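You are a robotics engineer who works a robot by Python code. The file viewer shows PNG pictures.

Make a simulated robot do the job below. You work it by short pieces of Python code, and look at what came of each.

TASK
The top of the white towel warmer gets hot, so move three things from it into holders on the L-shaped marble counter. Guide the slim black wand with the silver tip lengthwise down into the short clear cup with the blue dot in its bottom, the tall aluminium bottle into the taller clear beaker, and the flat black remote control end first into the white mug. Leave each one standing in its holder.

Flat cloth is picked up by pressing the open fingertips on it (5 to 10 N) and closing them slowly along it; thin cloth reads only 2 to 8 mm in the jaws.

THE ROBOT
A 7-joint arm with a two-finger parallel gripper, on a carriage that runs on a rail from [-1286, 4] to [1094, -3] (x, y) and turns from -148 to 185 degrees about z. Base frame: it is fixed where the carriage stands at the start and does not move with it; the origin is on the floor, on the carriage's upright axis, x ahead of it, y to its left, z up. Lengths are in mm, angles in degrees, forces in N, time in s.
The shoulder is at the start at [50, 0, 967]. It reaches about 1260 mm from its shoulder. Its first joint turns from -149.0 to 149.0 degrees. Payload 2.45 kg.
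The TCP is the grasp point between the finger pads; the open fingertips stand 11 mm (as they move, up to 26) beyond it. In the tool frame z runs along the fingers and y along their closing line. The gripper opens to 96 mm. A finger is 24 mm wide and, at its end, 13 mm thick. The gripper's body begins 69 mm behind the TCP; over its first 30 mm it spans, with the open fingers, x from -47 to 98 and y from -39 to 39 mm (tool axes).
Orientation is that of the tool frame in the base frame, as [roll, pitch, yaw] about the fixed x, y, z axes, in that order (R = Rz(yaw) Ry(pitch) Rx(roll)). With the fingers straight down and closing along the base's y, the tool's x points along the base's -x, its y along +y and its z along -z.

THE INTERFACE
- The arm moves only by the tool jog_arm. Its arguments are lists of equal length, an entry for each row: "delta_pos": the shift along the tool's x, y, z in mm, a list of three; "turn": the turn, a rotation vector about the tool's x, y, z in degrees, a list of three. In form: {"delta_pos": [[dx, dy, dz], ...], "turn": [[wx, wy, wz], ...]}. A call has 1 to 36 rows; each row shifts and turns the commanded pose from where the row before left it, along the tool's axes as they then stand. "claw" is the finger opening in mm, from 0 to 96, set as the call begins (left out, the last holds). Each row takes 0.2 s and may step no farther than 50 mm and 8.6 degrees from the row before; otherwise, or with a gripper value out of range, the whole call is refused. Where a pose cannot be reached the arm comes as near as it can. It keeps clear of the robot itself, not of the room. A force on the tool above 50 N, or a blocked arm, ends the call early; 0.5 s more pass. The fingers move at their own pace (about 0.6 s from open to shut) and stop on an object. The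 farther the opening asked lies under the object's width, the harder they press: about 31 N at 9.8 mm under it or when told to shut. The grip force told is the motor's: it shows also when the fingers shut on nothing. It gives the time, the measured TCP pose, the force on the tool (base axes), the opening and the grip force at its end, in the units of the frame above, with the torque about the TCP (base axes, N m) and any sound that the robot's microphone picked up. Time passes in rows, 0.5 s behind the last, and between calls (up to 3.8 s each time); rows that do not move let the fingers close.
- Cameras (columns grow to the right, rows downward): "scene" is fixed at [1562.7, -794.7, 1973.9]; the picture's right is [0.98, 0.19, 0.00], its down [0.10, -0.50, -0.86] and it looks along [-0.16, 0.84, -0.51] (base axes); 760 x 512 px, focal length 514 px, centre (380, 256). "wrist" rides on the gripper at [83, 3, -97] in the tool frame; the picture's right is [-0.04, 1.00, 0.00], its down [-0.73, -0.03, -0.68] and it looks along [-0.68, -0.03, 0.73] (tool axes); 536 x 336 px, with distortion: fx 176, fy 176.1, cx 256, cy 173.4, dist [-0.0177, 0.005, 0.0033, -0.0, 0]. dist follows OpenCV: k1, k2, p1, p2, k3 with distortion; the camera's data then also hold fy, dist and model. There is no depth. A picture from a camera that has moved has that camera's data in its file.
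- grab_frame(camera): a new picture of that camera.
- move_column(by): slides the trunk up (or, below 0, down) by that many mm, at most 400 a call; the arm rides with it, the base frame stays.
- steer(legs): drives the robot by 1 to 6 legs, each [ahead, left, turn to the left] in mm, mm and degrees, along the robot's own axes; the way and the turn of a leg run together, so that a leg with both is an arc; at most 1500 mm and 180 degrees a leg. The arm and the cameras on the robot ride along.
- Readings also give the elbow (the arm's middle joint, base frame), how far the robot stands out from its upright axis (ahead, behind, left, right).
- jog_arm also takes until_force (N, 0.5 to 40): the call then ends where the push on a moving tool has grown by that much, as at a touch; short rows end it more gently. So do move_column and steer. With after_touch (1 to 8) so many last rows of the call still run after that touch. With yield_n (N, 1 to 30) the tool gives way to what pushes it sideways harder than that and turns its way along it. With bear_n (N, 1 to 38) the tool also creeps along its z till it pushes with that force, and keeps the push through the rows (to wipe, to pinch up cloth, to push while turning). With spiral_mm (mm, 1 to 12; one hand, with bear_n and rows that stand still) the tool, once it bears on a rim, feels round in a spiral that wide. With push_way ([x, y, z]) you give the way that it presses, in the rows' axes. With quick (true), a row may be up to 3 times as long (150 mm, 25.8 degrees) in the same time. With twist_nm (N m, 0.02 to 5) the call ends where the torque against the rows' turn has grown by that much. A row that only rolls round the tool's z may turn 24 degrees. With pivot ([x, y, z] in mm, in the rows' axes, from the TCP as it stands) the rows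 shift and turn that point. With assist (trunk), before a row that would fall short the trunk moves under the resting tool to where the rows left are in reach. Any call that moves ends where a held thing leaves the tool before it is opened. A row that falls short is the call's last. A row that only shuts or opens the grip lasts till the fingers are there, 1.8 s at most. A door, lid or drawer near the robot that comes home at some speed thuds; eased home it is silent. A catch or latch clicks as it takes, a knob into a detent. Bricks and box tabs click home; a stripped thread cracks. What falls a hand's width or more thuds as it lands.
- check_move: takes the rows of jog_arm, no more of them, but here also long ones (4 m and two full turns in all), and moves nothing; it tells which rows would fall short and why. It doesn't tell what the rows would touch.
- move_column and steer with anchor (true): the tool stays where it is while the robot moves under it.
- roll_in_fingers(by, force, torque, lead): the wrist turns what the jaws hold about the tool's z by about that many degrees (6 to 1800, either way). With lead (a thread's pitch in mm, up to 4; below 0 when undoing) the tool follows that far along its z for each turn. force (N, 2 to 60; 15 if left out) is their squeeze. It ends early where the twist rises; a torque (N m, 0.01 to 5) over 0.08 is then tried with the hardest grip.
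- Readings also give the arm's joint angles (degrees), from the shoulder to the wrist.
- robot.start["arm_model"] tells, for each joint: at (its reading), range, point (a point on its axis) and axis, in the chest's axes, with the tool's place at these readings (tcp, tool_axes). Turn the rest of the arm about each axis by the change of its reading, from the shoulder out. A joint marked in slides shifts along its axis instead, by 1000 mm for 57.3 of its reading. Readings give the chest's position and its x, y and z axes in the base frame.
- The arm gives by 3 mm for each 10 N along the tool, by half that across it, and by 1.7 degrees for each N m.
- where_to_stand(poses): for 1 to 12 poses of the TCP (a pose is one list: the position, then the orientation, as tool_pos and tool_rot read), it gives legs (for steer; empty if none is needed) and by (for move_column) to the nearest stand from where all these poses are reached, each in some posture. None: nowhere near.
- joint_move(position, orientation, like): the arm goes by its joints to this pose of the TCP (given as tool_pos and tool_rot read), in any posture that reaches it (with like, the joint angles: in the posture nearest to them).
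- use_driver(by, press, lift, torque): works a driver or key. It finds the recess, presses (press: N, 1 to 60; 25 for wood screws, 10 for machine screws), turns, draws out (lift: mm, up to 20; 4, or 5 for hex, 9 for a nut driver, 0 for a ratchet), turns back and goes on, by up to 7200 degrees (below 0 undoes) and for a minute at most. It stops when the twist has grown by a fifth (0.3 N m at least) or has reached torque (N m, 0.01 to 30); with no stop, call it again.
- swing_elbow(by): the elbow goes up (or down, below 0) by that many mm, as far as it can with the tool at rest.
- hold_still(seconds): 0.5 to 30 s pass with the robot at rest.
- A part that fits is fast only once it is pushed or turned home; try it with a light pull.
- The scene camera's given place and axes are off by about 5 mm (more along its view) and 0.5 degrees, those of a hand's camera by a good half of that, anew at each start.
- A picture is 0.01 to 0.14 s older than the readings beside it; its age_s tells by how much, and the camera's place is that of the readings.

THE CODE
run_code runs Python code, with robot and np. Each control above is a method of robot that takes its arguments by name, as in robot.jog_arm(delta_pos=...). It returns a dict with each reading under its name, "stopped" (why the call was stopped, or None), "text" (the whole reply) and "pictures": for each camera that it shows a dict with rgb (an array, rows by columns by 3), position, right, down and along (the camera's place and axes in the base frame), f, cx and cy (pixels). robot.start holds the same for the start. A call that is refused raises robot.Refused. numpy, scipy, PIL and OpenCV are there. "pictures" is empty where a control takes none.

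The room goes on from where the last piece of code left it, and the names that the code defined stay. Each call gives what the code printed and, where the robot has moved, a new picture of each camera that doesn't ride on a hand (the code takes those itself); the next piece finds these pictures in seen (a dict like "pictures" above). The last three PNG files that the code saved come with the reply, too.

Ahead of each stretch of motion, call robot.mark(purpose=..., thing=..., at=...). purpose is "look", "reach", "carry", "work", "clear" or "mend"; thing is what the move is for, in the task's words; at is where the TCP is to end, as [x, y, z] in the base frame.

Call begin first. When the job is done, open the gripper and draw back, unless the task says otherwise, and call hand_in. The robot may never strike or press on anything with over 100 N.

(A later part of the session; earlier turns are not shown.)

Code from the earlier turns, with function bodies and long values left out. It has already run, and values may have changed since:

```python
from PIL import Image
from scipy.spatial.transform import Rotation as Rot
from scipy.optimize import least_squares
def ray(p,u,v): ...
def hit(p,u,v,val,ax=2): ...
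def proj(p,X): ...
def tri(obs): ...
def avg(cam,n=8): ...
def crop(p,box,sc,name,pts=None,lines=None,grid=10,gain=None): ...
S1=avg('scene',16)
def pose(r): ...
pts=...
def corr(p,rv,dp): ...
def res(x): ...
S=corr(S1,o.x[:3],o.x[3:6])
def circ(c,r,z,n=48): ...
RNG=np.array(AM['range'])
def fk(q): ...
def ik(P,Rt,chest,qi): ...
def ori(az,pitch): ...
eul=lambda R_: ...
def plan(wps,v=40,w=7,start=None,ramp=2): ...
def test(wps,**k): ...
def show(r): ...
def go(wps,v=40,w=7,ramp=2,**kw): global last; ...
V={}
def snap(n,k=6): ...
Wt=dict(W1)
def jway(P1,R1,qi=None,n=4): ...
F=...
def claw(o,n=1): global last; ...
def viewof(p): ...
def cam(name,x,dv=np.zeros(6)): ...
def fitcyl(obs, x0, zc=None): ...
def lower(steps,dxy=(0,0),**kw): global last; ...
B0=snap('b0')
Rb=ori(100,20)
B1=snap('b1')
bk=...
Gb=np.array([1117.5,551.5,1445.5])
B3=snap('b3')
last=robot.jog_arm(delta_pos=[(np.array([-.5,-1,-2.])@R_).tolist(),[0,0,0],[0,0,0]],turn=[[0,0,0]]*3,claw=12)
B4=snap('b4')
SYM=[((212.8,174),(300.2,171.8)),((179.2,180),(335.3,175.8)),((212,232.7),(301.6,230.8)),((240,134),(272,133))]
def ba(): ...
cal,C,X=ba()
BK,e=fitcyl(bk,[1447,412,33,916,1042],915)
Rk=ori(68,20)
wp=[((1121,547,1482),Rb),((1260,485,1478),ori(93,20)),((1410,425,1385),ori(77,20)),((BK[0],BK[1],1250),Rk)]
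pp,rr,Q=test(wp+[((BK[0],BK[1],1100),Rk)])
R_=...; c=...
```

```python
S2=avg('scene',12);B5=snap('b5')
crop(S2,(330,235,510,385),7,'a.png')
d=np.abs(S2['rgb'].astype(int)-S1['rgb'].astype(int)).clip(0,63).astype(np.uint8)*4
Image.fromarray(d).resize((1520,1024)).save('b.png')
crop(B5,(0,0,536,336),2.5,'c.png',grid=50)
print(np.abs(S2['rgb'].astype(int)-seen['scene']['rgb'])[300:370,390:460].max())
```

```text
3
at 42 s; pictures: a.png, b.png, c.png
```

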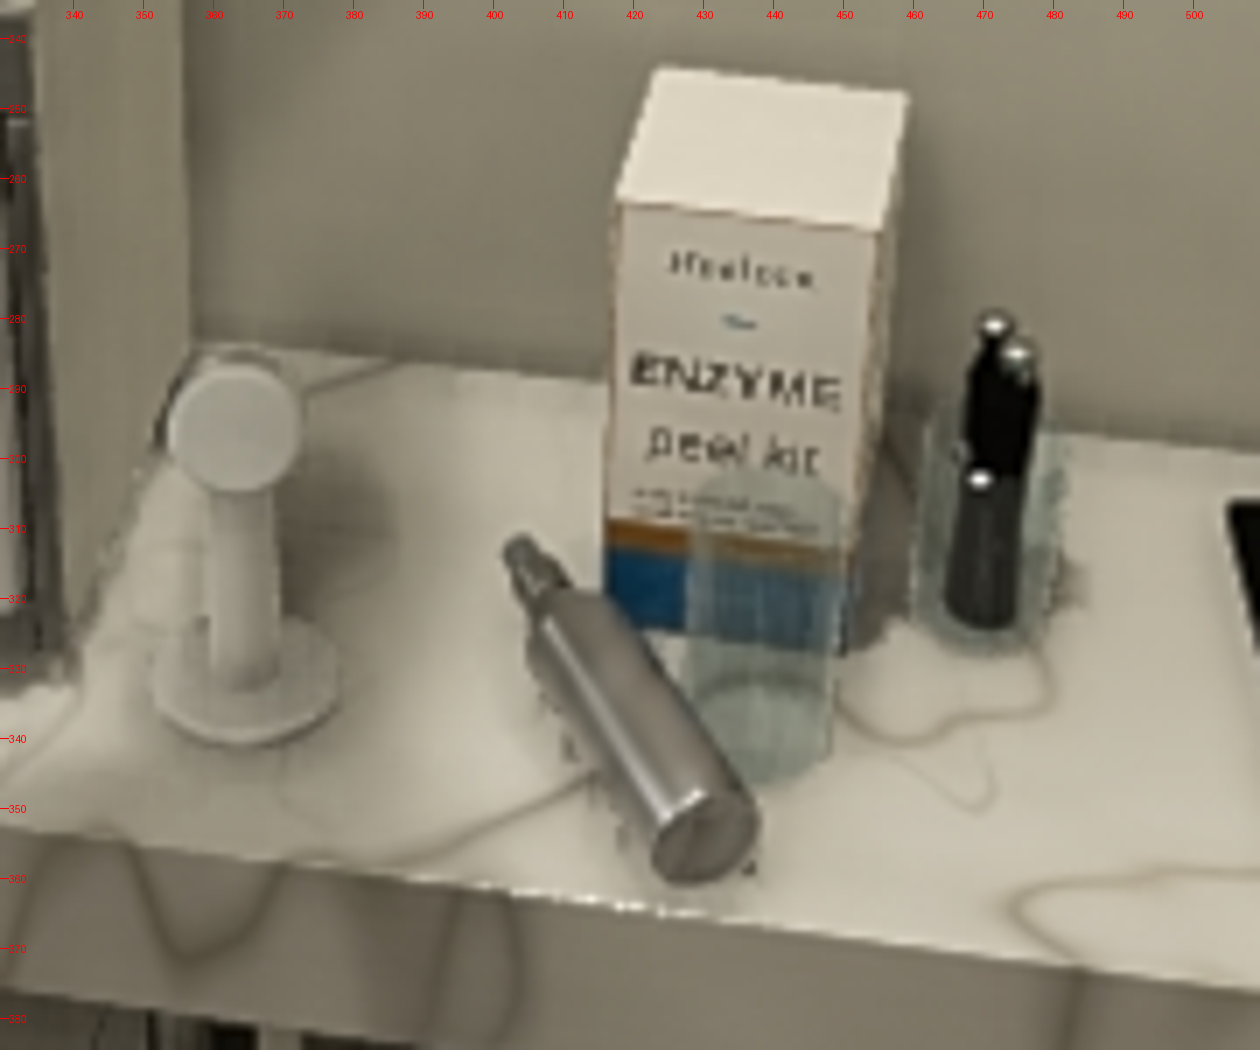

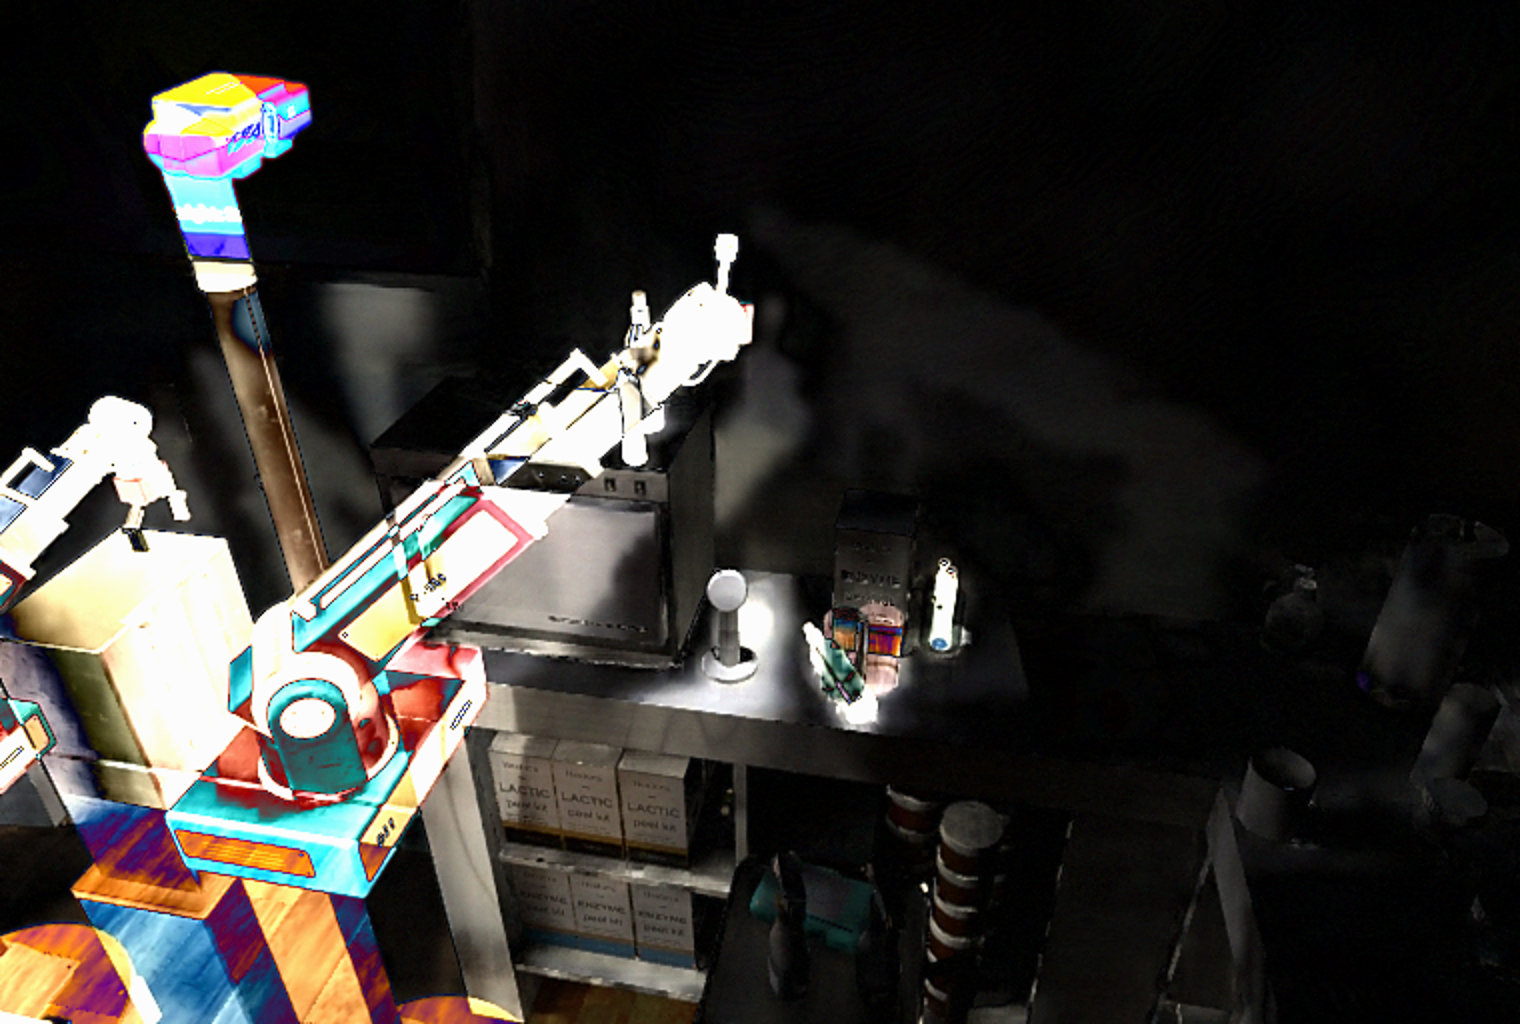

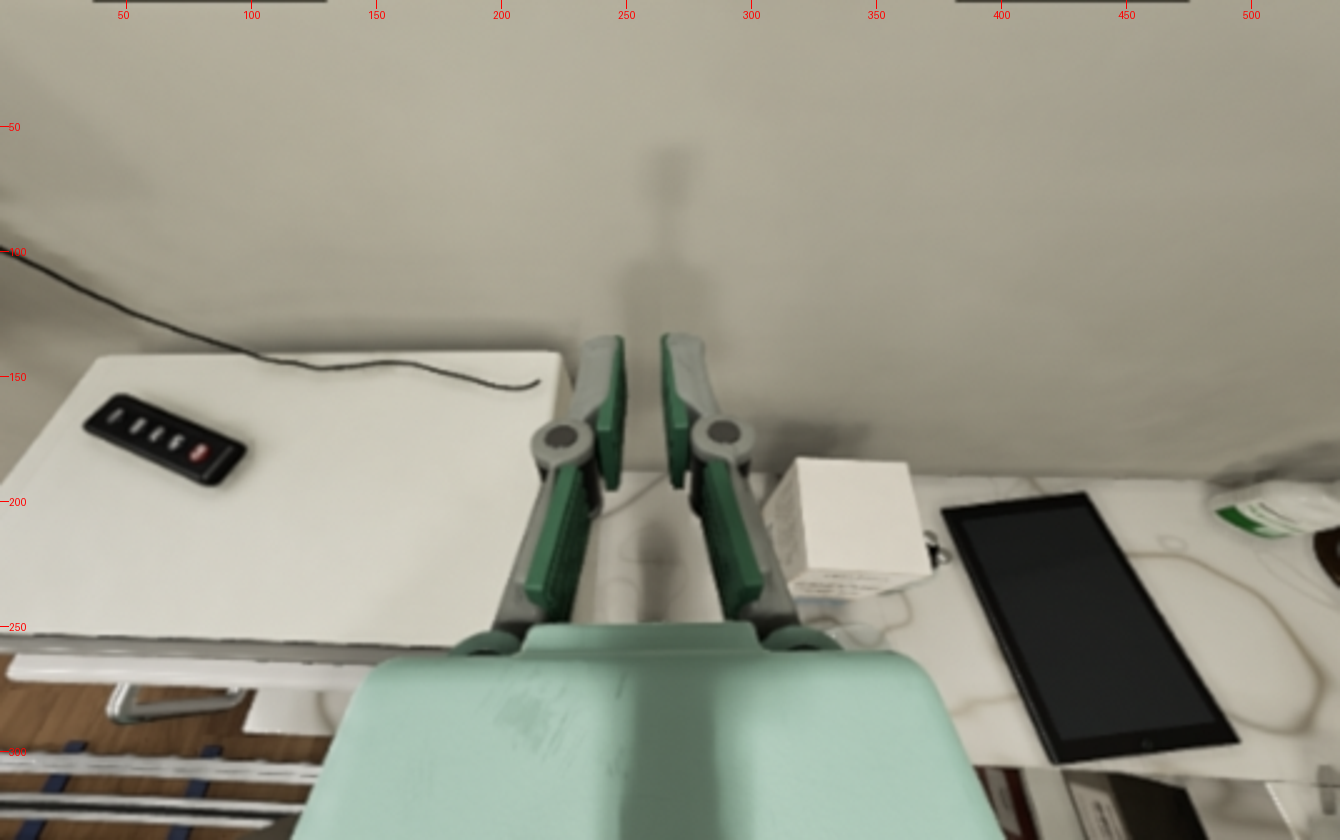

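```python
cs=C['S']
b0=hit(cs,430,354.2,915+25.3);b1=hit(cs,403.5,313,915+25.3)
print('base',b0,'tip',b1,np.linalg.norm(b1-b0),np.degrees(np.arctan2(*(b1-b0)[[1,0]])))
print('beaker old',hit(cs,421.5,342.3,915),'new',hit(cs,437.7,339.7,915))
print('lamp',hit(cs,364.5,331.5,922),hit(cs,378,332,922),hit(cs,363,295.5,405,1),hit(cs,372.5,296,405,1))
print(X['boxfl0'],X['boxfr0'])
nb=hit(cs,437.7,339.7,915)
crop(S2,(395,290,465,370),14,'a.png',lines=[proj(cs,circ(nb,33.4,z)) for z in (915,1043)],gain=(50,220))
```

```text
base [1482.2  338.8  940.3] tip [1375.7  517.2  940.3] 207.76816614288884 120.8378917648352
beaker old [1448.4  415.   915. ] new [1496.4  436.4  915. ]
lamp [1265.9  424.3  922. ] [1308.3  429.9  922. ] [1269.1  405.  1076.7] [1298.   405.  1078.7]
[1417.4  502.2  914.9] [1529.7  498.4  916. ]
at 42 s; pictures: a.png
```

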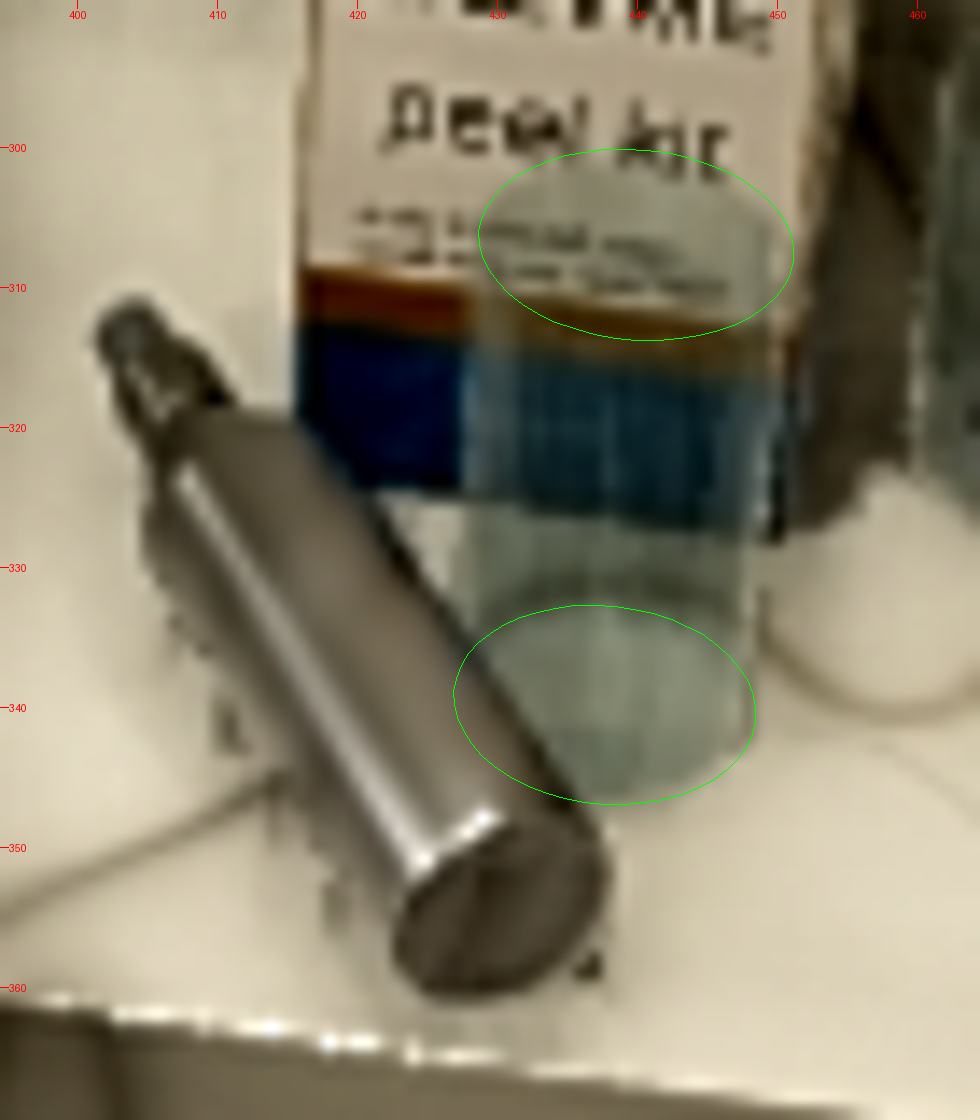

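```python
def boxpts(x,y,z,st=6):
    g=[np.linspace(a,b,max(2,int(abs(b-a)/st)+1)) for a,b in (x,y,z)]
    return np.array(np.meshgrid(*g)).reshape(3,-1).T
def tipz(o):return np.interp(o,[0,25,52,70,96],[26,25.5,22.5,19,11])
def handpts(P_,R_,o):
    h=o/2;t=tipz(o);parts={}
    parts['fing']=np.vstack([boxpts((-12,12),(sg*h,sg*(h+13)),(t-45,t)) for sg in(1,-1)]+[boxpts((-13,13),(sg*(h+3),sg*(h+21)),(t-62,t-42)) for sg in(1,-1)])
    parts['body']=boxpts((-47,22),(-39,39),(-130,-69),8)
    parts['cam']=np.vstack([boxpts((66,100),(-15,21),(-125,-85),8),boxpts((20,70),(-8,14),(-135,-105),8)])
    parts['flange']=np.vstack([circ((0,0),40,z,24) for z in np.arange(-200,-125,10)])
    out={k:P_+v@R_.T for k,v in parts.items()}
    Wc=P_-216.6*R_[:,2];sh=np.array(last['chest position'])+[50,0,0];d=Wc-sh;L=np.linalg.norm(d);d/=L
    ax=np.cross(d,R_[:,2]);ax/=np.linalg.norm(ax);e=np.cross(d,ax)
    out['wrist']=Wc+np.vstack([circ((0,0),38,z,24) for z in np.linspace(-55,55,9)])@np.array([d,e,ax])
    out['arm']=sh+np.vstack([circ((0,0),48 if z>380 else 65,z,20) for z in np.arange(100,L-20,15)])@np.array([ax,e,d])
    return out
def dbox(p,lo,hi):
    q=np.maximum(np.array(lo)-p,p-np.array(hi));return np.linalg.norm(np.maximum(q,0),axis=1)+np.minimum(q.max(1),0)
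def dcyl(p,c,r,z0,z1):
    q=np.c_[np.linalg.norm(p[:,:2]-np.array(c[:2]),axis=1)-r,np.maximum(z0-p[:,2],p[:,2]-z1)];return np.linalg.norm(np.maximum(q,0),axis=1)+np.minimum(q.max(1),0)
OB={'box':lambda p:dbox(p,(1417,499,915),(1535,616,1149)),'beaker':lambda p:dcyl(p,(1495,433),33.4,915,1044),
'lamp':lambda p:np.minimum(dcyl(p,(1267,420),34,915,1107),dcyl(p,(1266,424),44,915,930)),'warmer':lambda p:np.minimum(dbox(p,(728,415,915),(1185,667,1265)),dbox(p,(745,385,940),(1172,420,1220))),
'counter':lambda p:np.minimum(dbox(p,(726,319,815),(2400,700,915)),dbox(p,(1982,-500,815),(2400,700,915))),'wand':lambda p:dcyl(p,(1589,544),33,915,1082),'wall':lambda p:698-p[:,1],
'trolley':lambda p:np.minimum(dbox(p,(1310,-200,0),(1610,260,800)),dbox(p,(1390,-100,0),(1590,100,1020))),'tv':lambda p:dbox(p,(-400,615,1445),(845,700,2100))}
def clear(poses,o,held=None,lim=45):
    m={}
    for P_,R_ in poses:
        H=handpts(np.array(P_),R_,o)
        if held is not None:H['held']=P_+held@R_.T
        for a,p_ in H.items():
            for b,f in OB.items():m[a,b]=min(m.get((a,b),1e9),f(p_).min())
    print({f'{a}-{b}':round(float(v)) for (a,b),v in m.items() if v<lim})
av=(b1-b0)/np.linalg.norm(b1-b0);azb=np.degrees(np.arctan2(av[1],av[0]))
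for lean in (6,10,14):
    Rl=Rot.from_rotvec(-av*np.radians(lean)).as_matrix()@ori(azb,90)
    Gl=b0+130*av-9*Rl[:,2]
    print(lean,Rl[:,2].round(2).tolist(),Gl);clear([(Gl-d*Rl[:,2],Rl) for d in range(0,150,15)],64)
```

```text
6 [0.09, 0.05, -0.99] [1414.7  449.9  949.3]
{'fing-box': 12, 'fing-beaker': 10, 'fing-counter': 9, 'body-box': 14, 'body-beaker': -3, 'cam-box': 24, 'flange-box': 18, 'flange-beaker': 43, 'wrist-box': 20, 'arm-lamp': 25}
10 [0.15, 0.09, -0.98] [1414.2  449.6  949.2]
{'fing-box': 13, 'fing-beaker': 11, 'fing-lamp': 36, 'fing-counter': 6, 'body-box': 17, 'body-beaker': 2, 'body-lamp': 45, 'cam-box': 32, 'flange-box': 25, 'wrist-box': 35, 'wrist-lamp': 44, 'arm-lamp': 21}
14 [0.21, 0.12, -0.97] [1413.7  449.3  949. ]
{'fing-box': 15, 'fing-beaker': 12, 'fing-lamp': 26, 'fing-counter': 4, 'body-box': 20, 'body-beaker': 8, 'body-lamp': 33, 'cam-box': 37, 'flange-box': 34, 'flange-lamp': 37, 'wrist-lamp': 30, 'arm-lamp': 17}
at 42 s; pictures: none, as the robot has not moved
```

```python
Rl=Rot.from_rotvec(-av*np.radians(13)).as_matrix()@ori(azb,90);Gl=b0+130*av-9*Rl[:,2]
wp=[((1345,450,1290),ori(105,55)),((1383,434,1160),Rot.from_rotvec(-av*np.radians(10)).as_matrix()@ori(azb-3,83)),(Gl-125*Rl[:,2],Rl)]
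pp,rr,Q=test(wp);clear(zip(pp,rr.as_matrix()),66)
robot.mark(purpose='mend',thing='tall aluminium bottle',at=Gl.tolist())
go(wp,claw=66);M0=snap('m0');c=cam('m0',cal)
def ring(cn,ax,r):
    ax=ax/np.linalg.norm(ax);u=np.cross(ax,[.01,.02,1] if abs(ax[2])<.9 else [1,0,0]);u/=np.linalg.norm(u);v=np.cross(ax,u);a=np.linspace(0,2*np.pi,40)[:,None]
    return cn+r*(np.cos(a)*u+np.sin(a)*v)
PROF=[(0,25.3),(139,25.3),(167,13),(188,13),(211,8.7)]
crop(M0,(130,20,390,270),4.4,'a.png',lines=[proj(c,ring(b0+t*av,av,r)) for t,r in PROF]+[proj(c,circ((1495,433),33.4,z)) for z in (915,1042)])
crop(M0,(0,0,536,336),2.5,'b.png',grid=50)
```

```text
15 rows; qmin [-40.4  96.9   4.3   4.3  -2.1 -99.6  99.4] qmax [-31.8 124.2   6.    6.   55.3 -77.7 133.9] maxstep [1.3 3.2 0.3 0.3 5.9 5.  3.9]
every row is in reach
{'fing-box': 28, 'fing-beaker': 32, 'fing-lamp': 29, 'body-box': 39, 'body-lamp': 39}
{'stopped': None, 'time': 45.1, 'tool_pos': [1390.4, 435.3, 1071.8], 'tool_rot': [167.0, 0.1, 120.9], 'ft_force': [-0.9, -0.6, -0.5], 'ft_torque': [-0.02, -0.02, 0.01], 'opening': 66.0, 'finger_force': 0.0, 'joint angles': [-40.4, 97.0, 5.2, 5.2, -2.2, -84.2, 99.4], 'chest position': [813.0, -2.5, 1204.6]}
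>> joints allow a turn about the tool's z of: [70.0, -270.0]
at 45 s; pictures: scene, a.png, b.png
```

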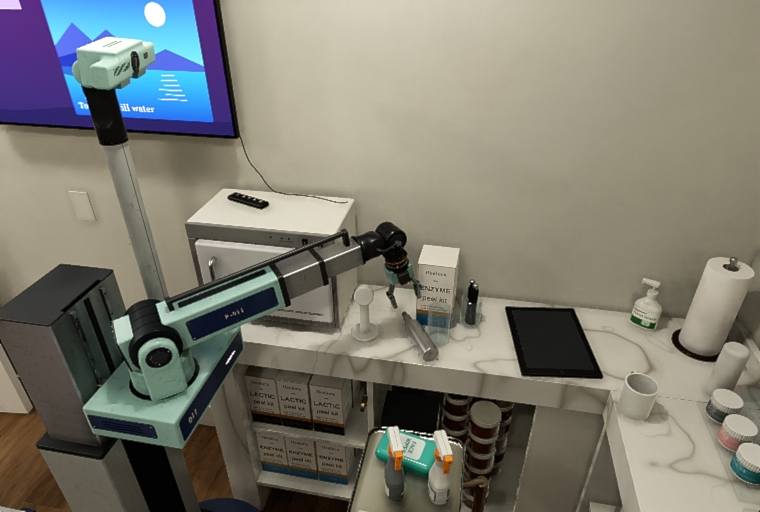

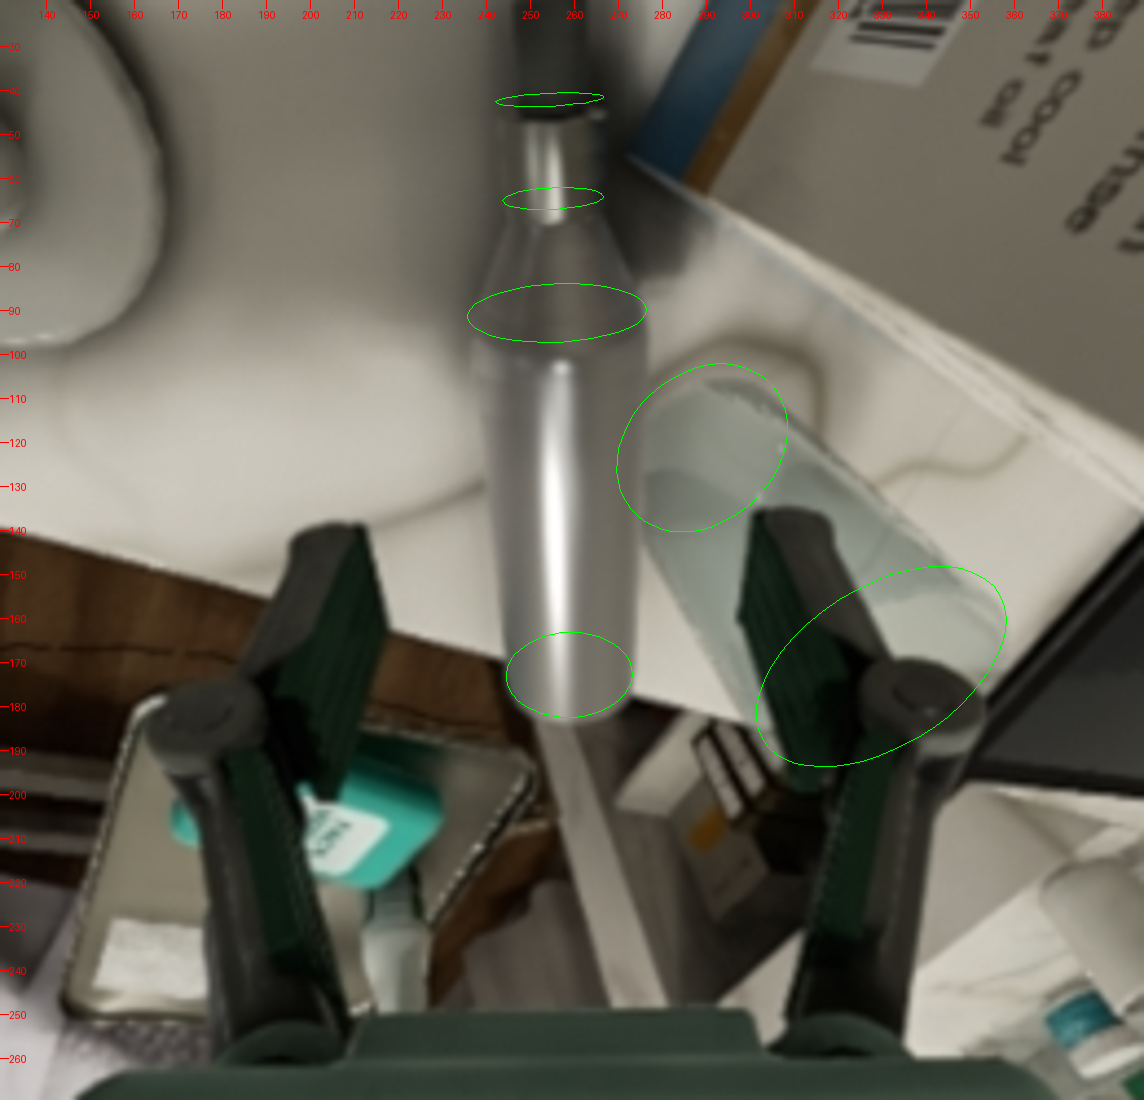

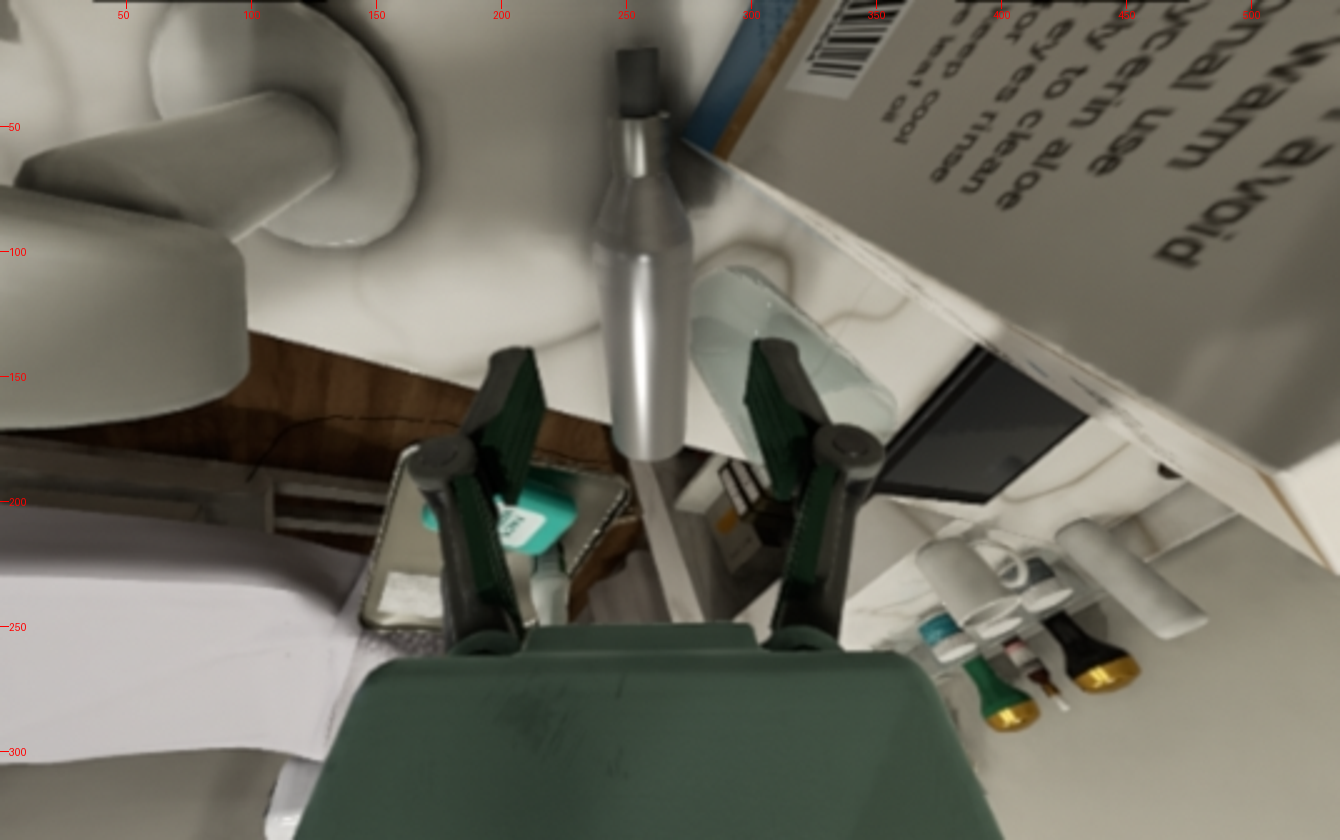

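```python
nv=np.array([av[1],-av[0],0])
Gl=b0+126*av-9*Rl[:,2]+.7*nv
robot.mark(purpose='mend',thing='tall aluminium bottle',at=Gl.tolist())
go([(Gl,Rl)],v=5,ramp=0,until_force=4);M1=snap('m1');c=cam('m1',cal);print(Gl)
PROF=[(-1,25.3),(135,25.3),(163,13),(184,13),(207,8.7)]
crop(M1,(130,0,390,270),4.2,'a.png',lines=[proj(c,ring(b0+t*av,av,r)) for t,r in PROF])
crop(V['m1']['S'],(330,235,510,385),7,'b.png')
```

```text
{'stopped': None, 'time': 50.8, 'tool_pos': [1415.1, 447.0, 948.2], 'tool_rot': [167.1, 0.1, 120.9], 'ft_force': [-0.3, -0.8, 1.1], 'ft_torque': [-0.02, 0.03, 0.01], 'opening': 66.0, 'finger_force': 0.0, 'joint angles': [-39.8, 86.2, 5.9, 5.9, -2.2, -73.5, 99.2], 'chest position': [813.1, -2.5, 1204.6]}
>> joints allow a turn about the tool's z of: [70.0, -270.0]
[1416.5  446.3  949.1]
at 51 s; pictures: scene, a.png, b.png
```

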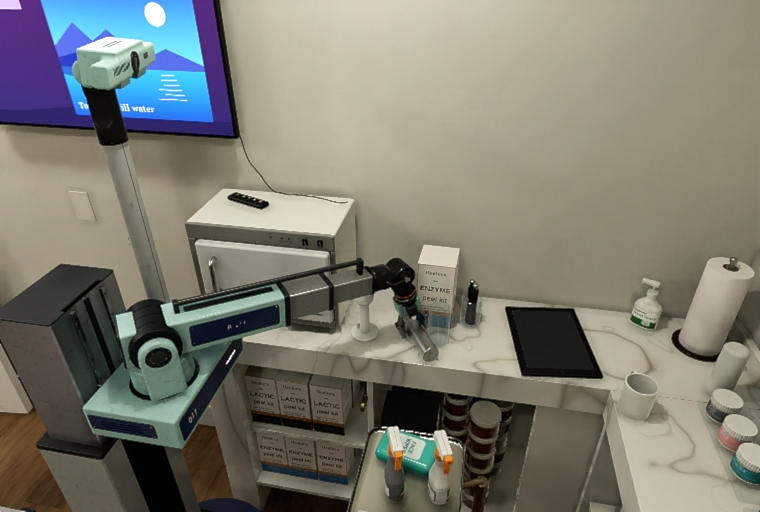

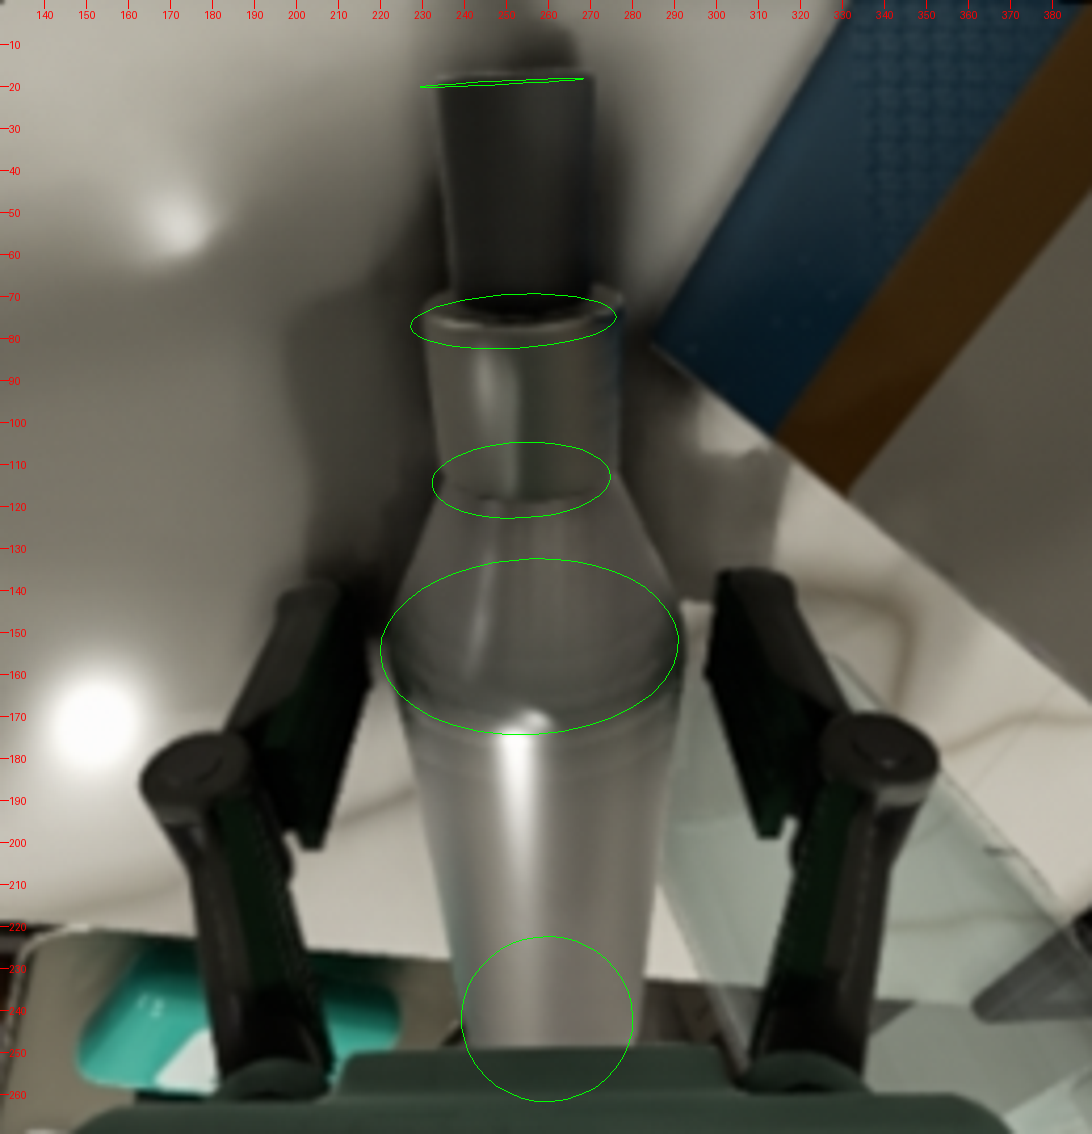

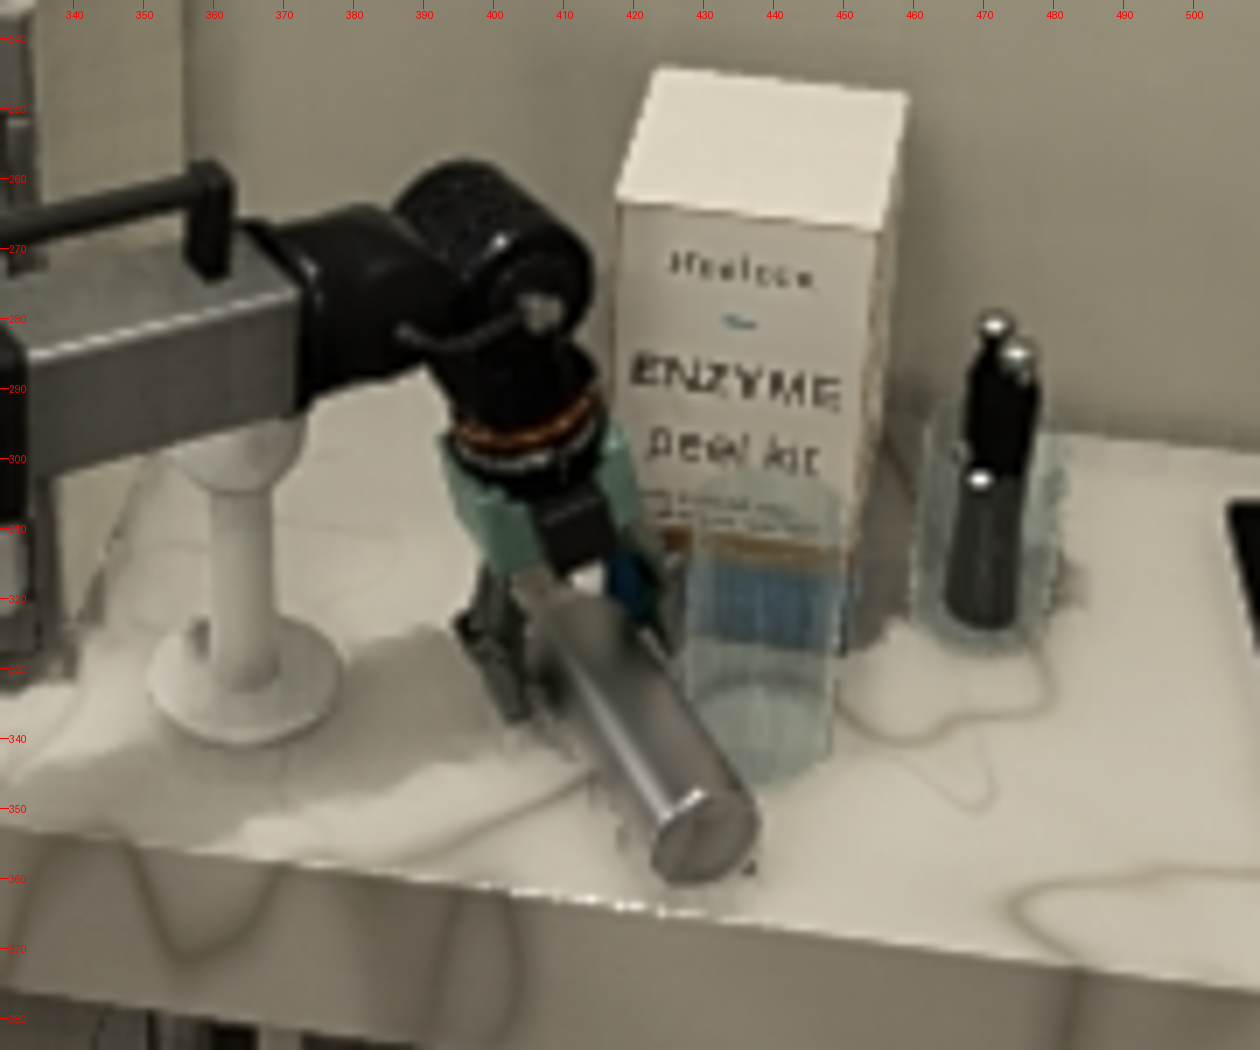

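```python
claw(0,2);M2=snap('m2')
P_,R_=pose(last)
if 46<last['opening']<53:
    d=(np.array([0,0,15.])-7*nv)
    robot.mark(purpose='mend',thing='tall aluminium bottle',at=(P_+d).tolist())
    last=robot.jog_arm(delta_pos=[(d@R_/3).tolist()]*3+[[0,0,0]]*4,turn=[[0,0,0]]*7);show(last)
M3=snap('m3')
a=np.hstack([M2['rgb'][0:270,170:350],M3['rgb'][0:270,170:350]]);Image.fromarray(a).resize((1440,1080),Image.BICUBIC).save('a.png')
crop(V['m3']['S'],(330,235,510,385),7,'b.png')
```

```text
{'stopped': None, 'time': 52.0, 'tool_pos': [1414.8, 447.2, 948.3], 'tool_rot': [167.0, 0.1, 120.9], 'ft_force': [0.2, -0.3, -0.6], 'ft_torque': [0.01, 0.02, -0.02], 'opening': 50.7, 'finger_force': 30.6, 'joint angles': [-39.8, 86.2, 5.9, 5.9, -2.2, -73.5, 99.2], 'chest position': [813.0, -2.5, 1204.6]}
>> mean force: [-0.14, -0.05, 0.18]
>> joints allow a turn about the tool's z of: [70.0, -270.0]
{'stopped': None, 'time': 53.5, 'tool_pos': [1410.4, 443.6, 964.9], 'tool_rot': [167.1, -0.1, 120.9], 'ft_force': [0.0, -0.5, -2.8], 'ft_torque': [0.12, 0.05, -0.01], 'opening': 50.7, 'finger_force': 31.0, 'joint angles': [-39.8, 87.5, 5.7, 5.7, -1.9, -74.7, 99.1], 'chest position': [813.2, -2.4, 1204.6]}
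>> mean force: [-0.21, 0.0, -2.6]
>> joints allow a turn about the tool's z of: [70.0, -270.0]
at 54 s; pictures: scene, a.png, b.png
```

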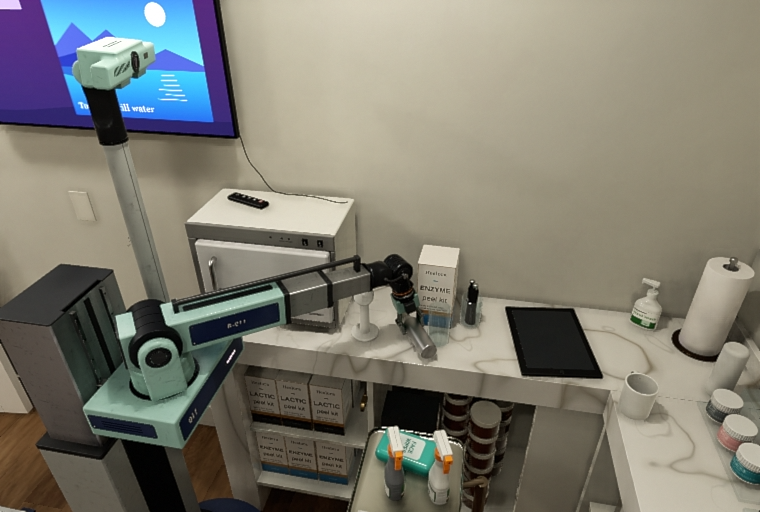

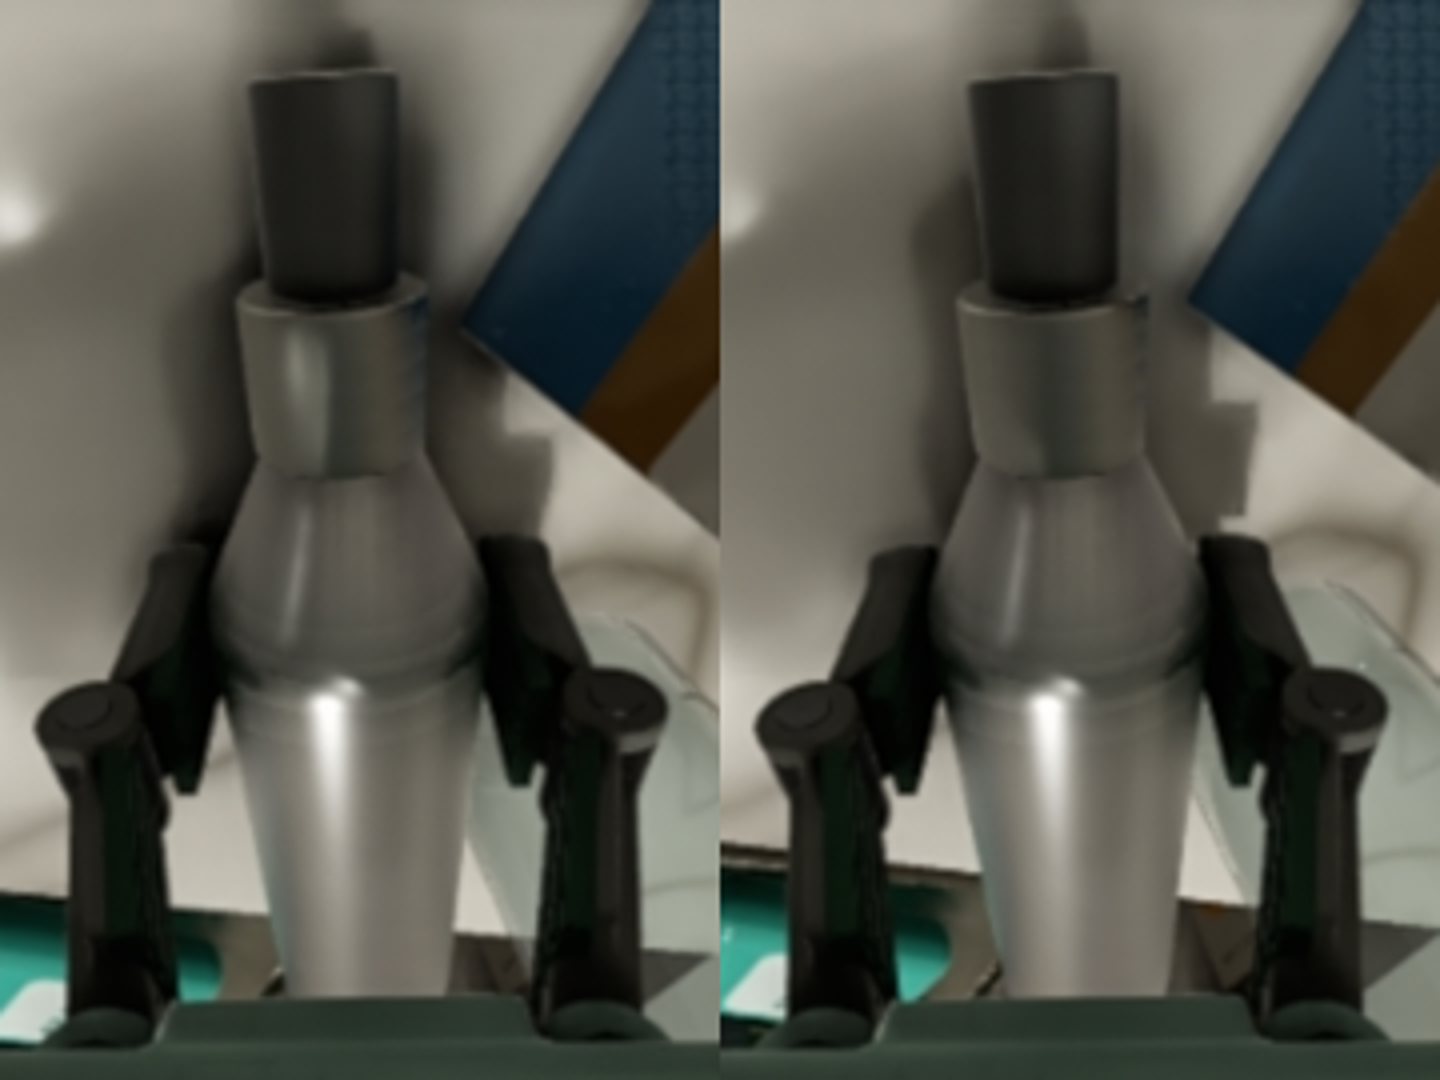

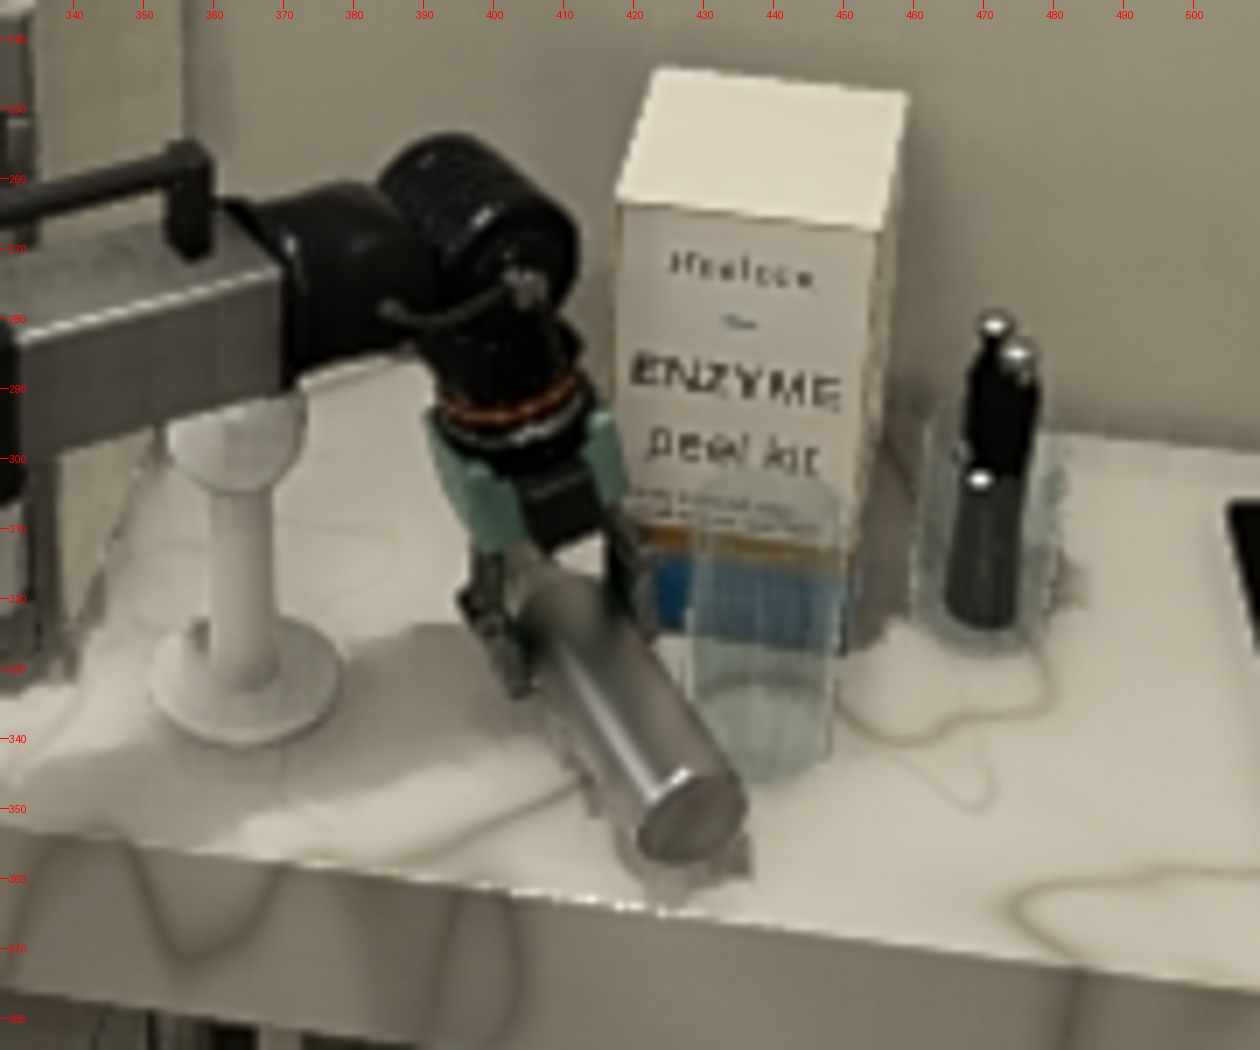

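```python
OB['beaker']=lambda p:dcyl(p,(1497,431),33.4,915,1044)
held=np.vstack([ring(np.array([t-128,0,8.5]),np.array([1.,0,0]),np.interp(t,[0,137,165,186,187,209],[25.4,25.4,13,13,9,9])) for t in np.arange(0,210,8)])
lean=lambda l,p_,az=azb:ori(az,p_)@Rot.from_rotvec([-np.radians(l),0,0]).as_matrix()
print(np.abs(lean(13,90)-Rl).max())
wp=[((1400,434,1008),lean(15,77)),((1398,424,1058),lean(20,45)),((1400,416,1085),ori(92,0))]
pp,rr,Q=test(wp,v=20,w=5,ramp=3);clear(zip(pp,rr.as_matrix()),51,held)
```

```text
1.1102230246251565e-16
22 rows; qmin [-39.8  78.4   3.8   3.8  -1.9 -74.8  77.8] qmax [-20.3  91.4   5.7   5.7  93.8 -72.   99.2] maxstep [1.6 1.4 0.3 0.3 5.1 0.3 1.5]
every row is in reach
{'fing-box': 23, 'fing-beaker': 17, 'fing-counter': 19, 'body-box': 25, 'body-beaker': 13, 'body-lamp': 40, 'cam-box': 39, 'flange-box': 39, 'flange-lamp': 40, 'wrist-lamp': 43, 'arm-lamp': 32, 'held-box': 20, 'held-beaker': 7, 'held-counter': 16}
at 54 s; pictures: scene
```

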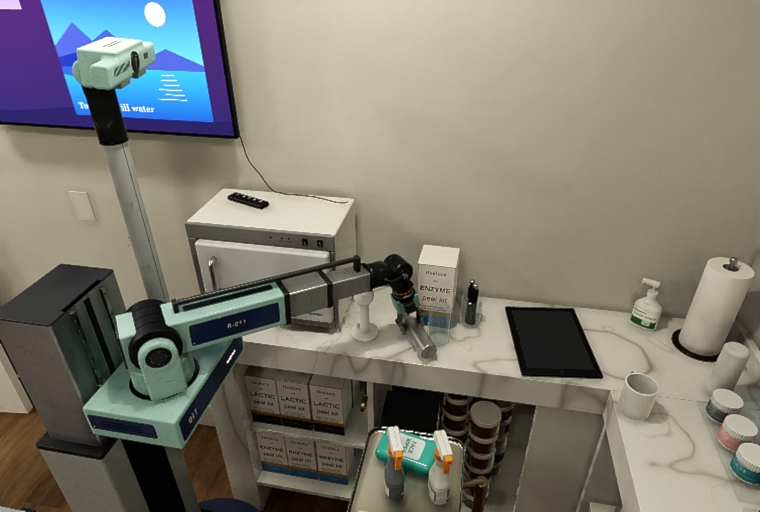

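```python
robot.mark(purpose='mend',thing='tall aluminium bottle',at=[1400,416,1085])
go(wp,v=20,w=5,ramp=3);M4=snap('m4')
a=np.hstack([M3['rgb'][0:270,170:350],M4['rgb'][0:270,170:350]]);Image.fromarray(a).resize((1440,1080),Image.BICUBIC).save('a.png')
c=cam('m4',cal)
crop(M4,(280,100,460,280),6,'b.png',lines=[proj(c,circ((1497,431),33.4,z)) for z in (915,1042)])
crop(M4,(280,100,460,280),6,'c.png',gain=(50,200))
```

```text
{'stopped': None, 'time': 58.4, 'tool_pos': [1396.3, 417.2, 1084.3], 'tool_rot': [157.7, -89.9, 114.1], 'ft_force': [0.5, 1.2, -1.9], 'ft_torque': [-0.03, 0.0, 0.01], 'opening': 50.7, 'finger_force': 30.5, 'joint angles': [-20.5, 78.3, 3.7, 3.7, 93.8, -71.7, 77.6], 'chest position': [813.2, -2.4, 1204.6]}
>> joints allow a turn about the tool's z of: [90.0, -250.0]
at 58 s; pictures: scene, a.png, b.png, c.png
```

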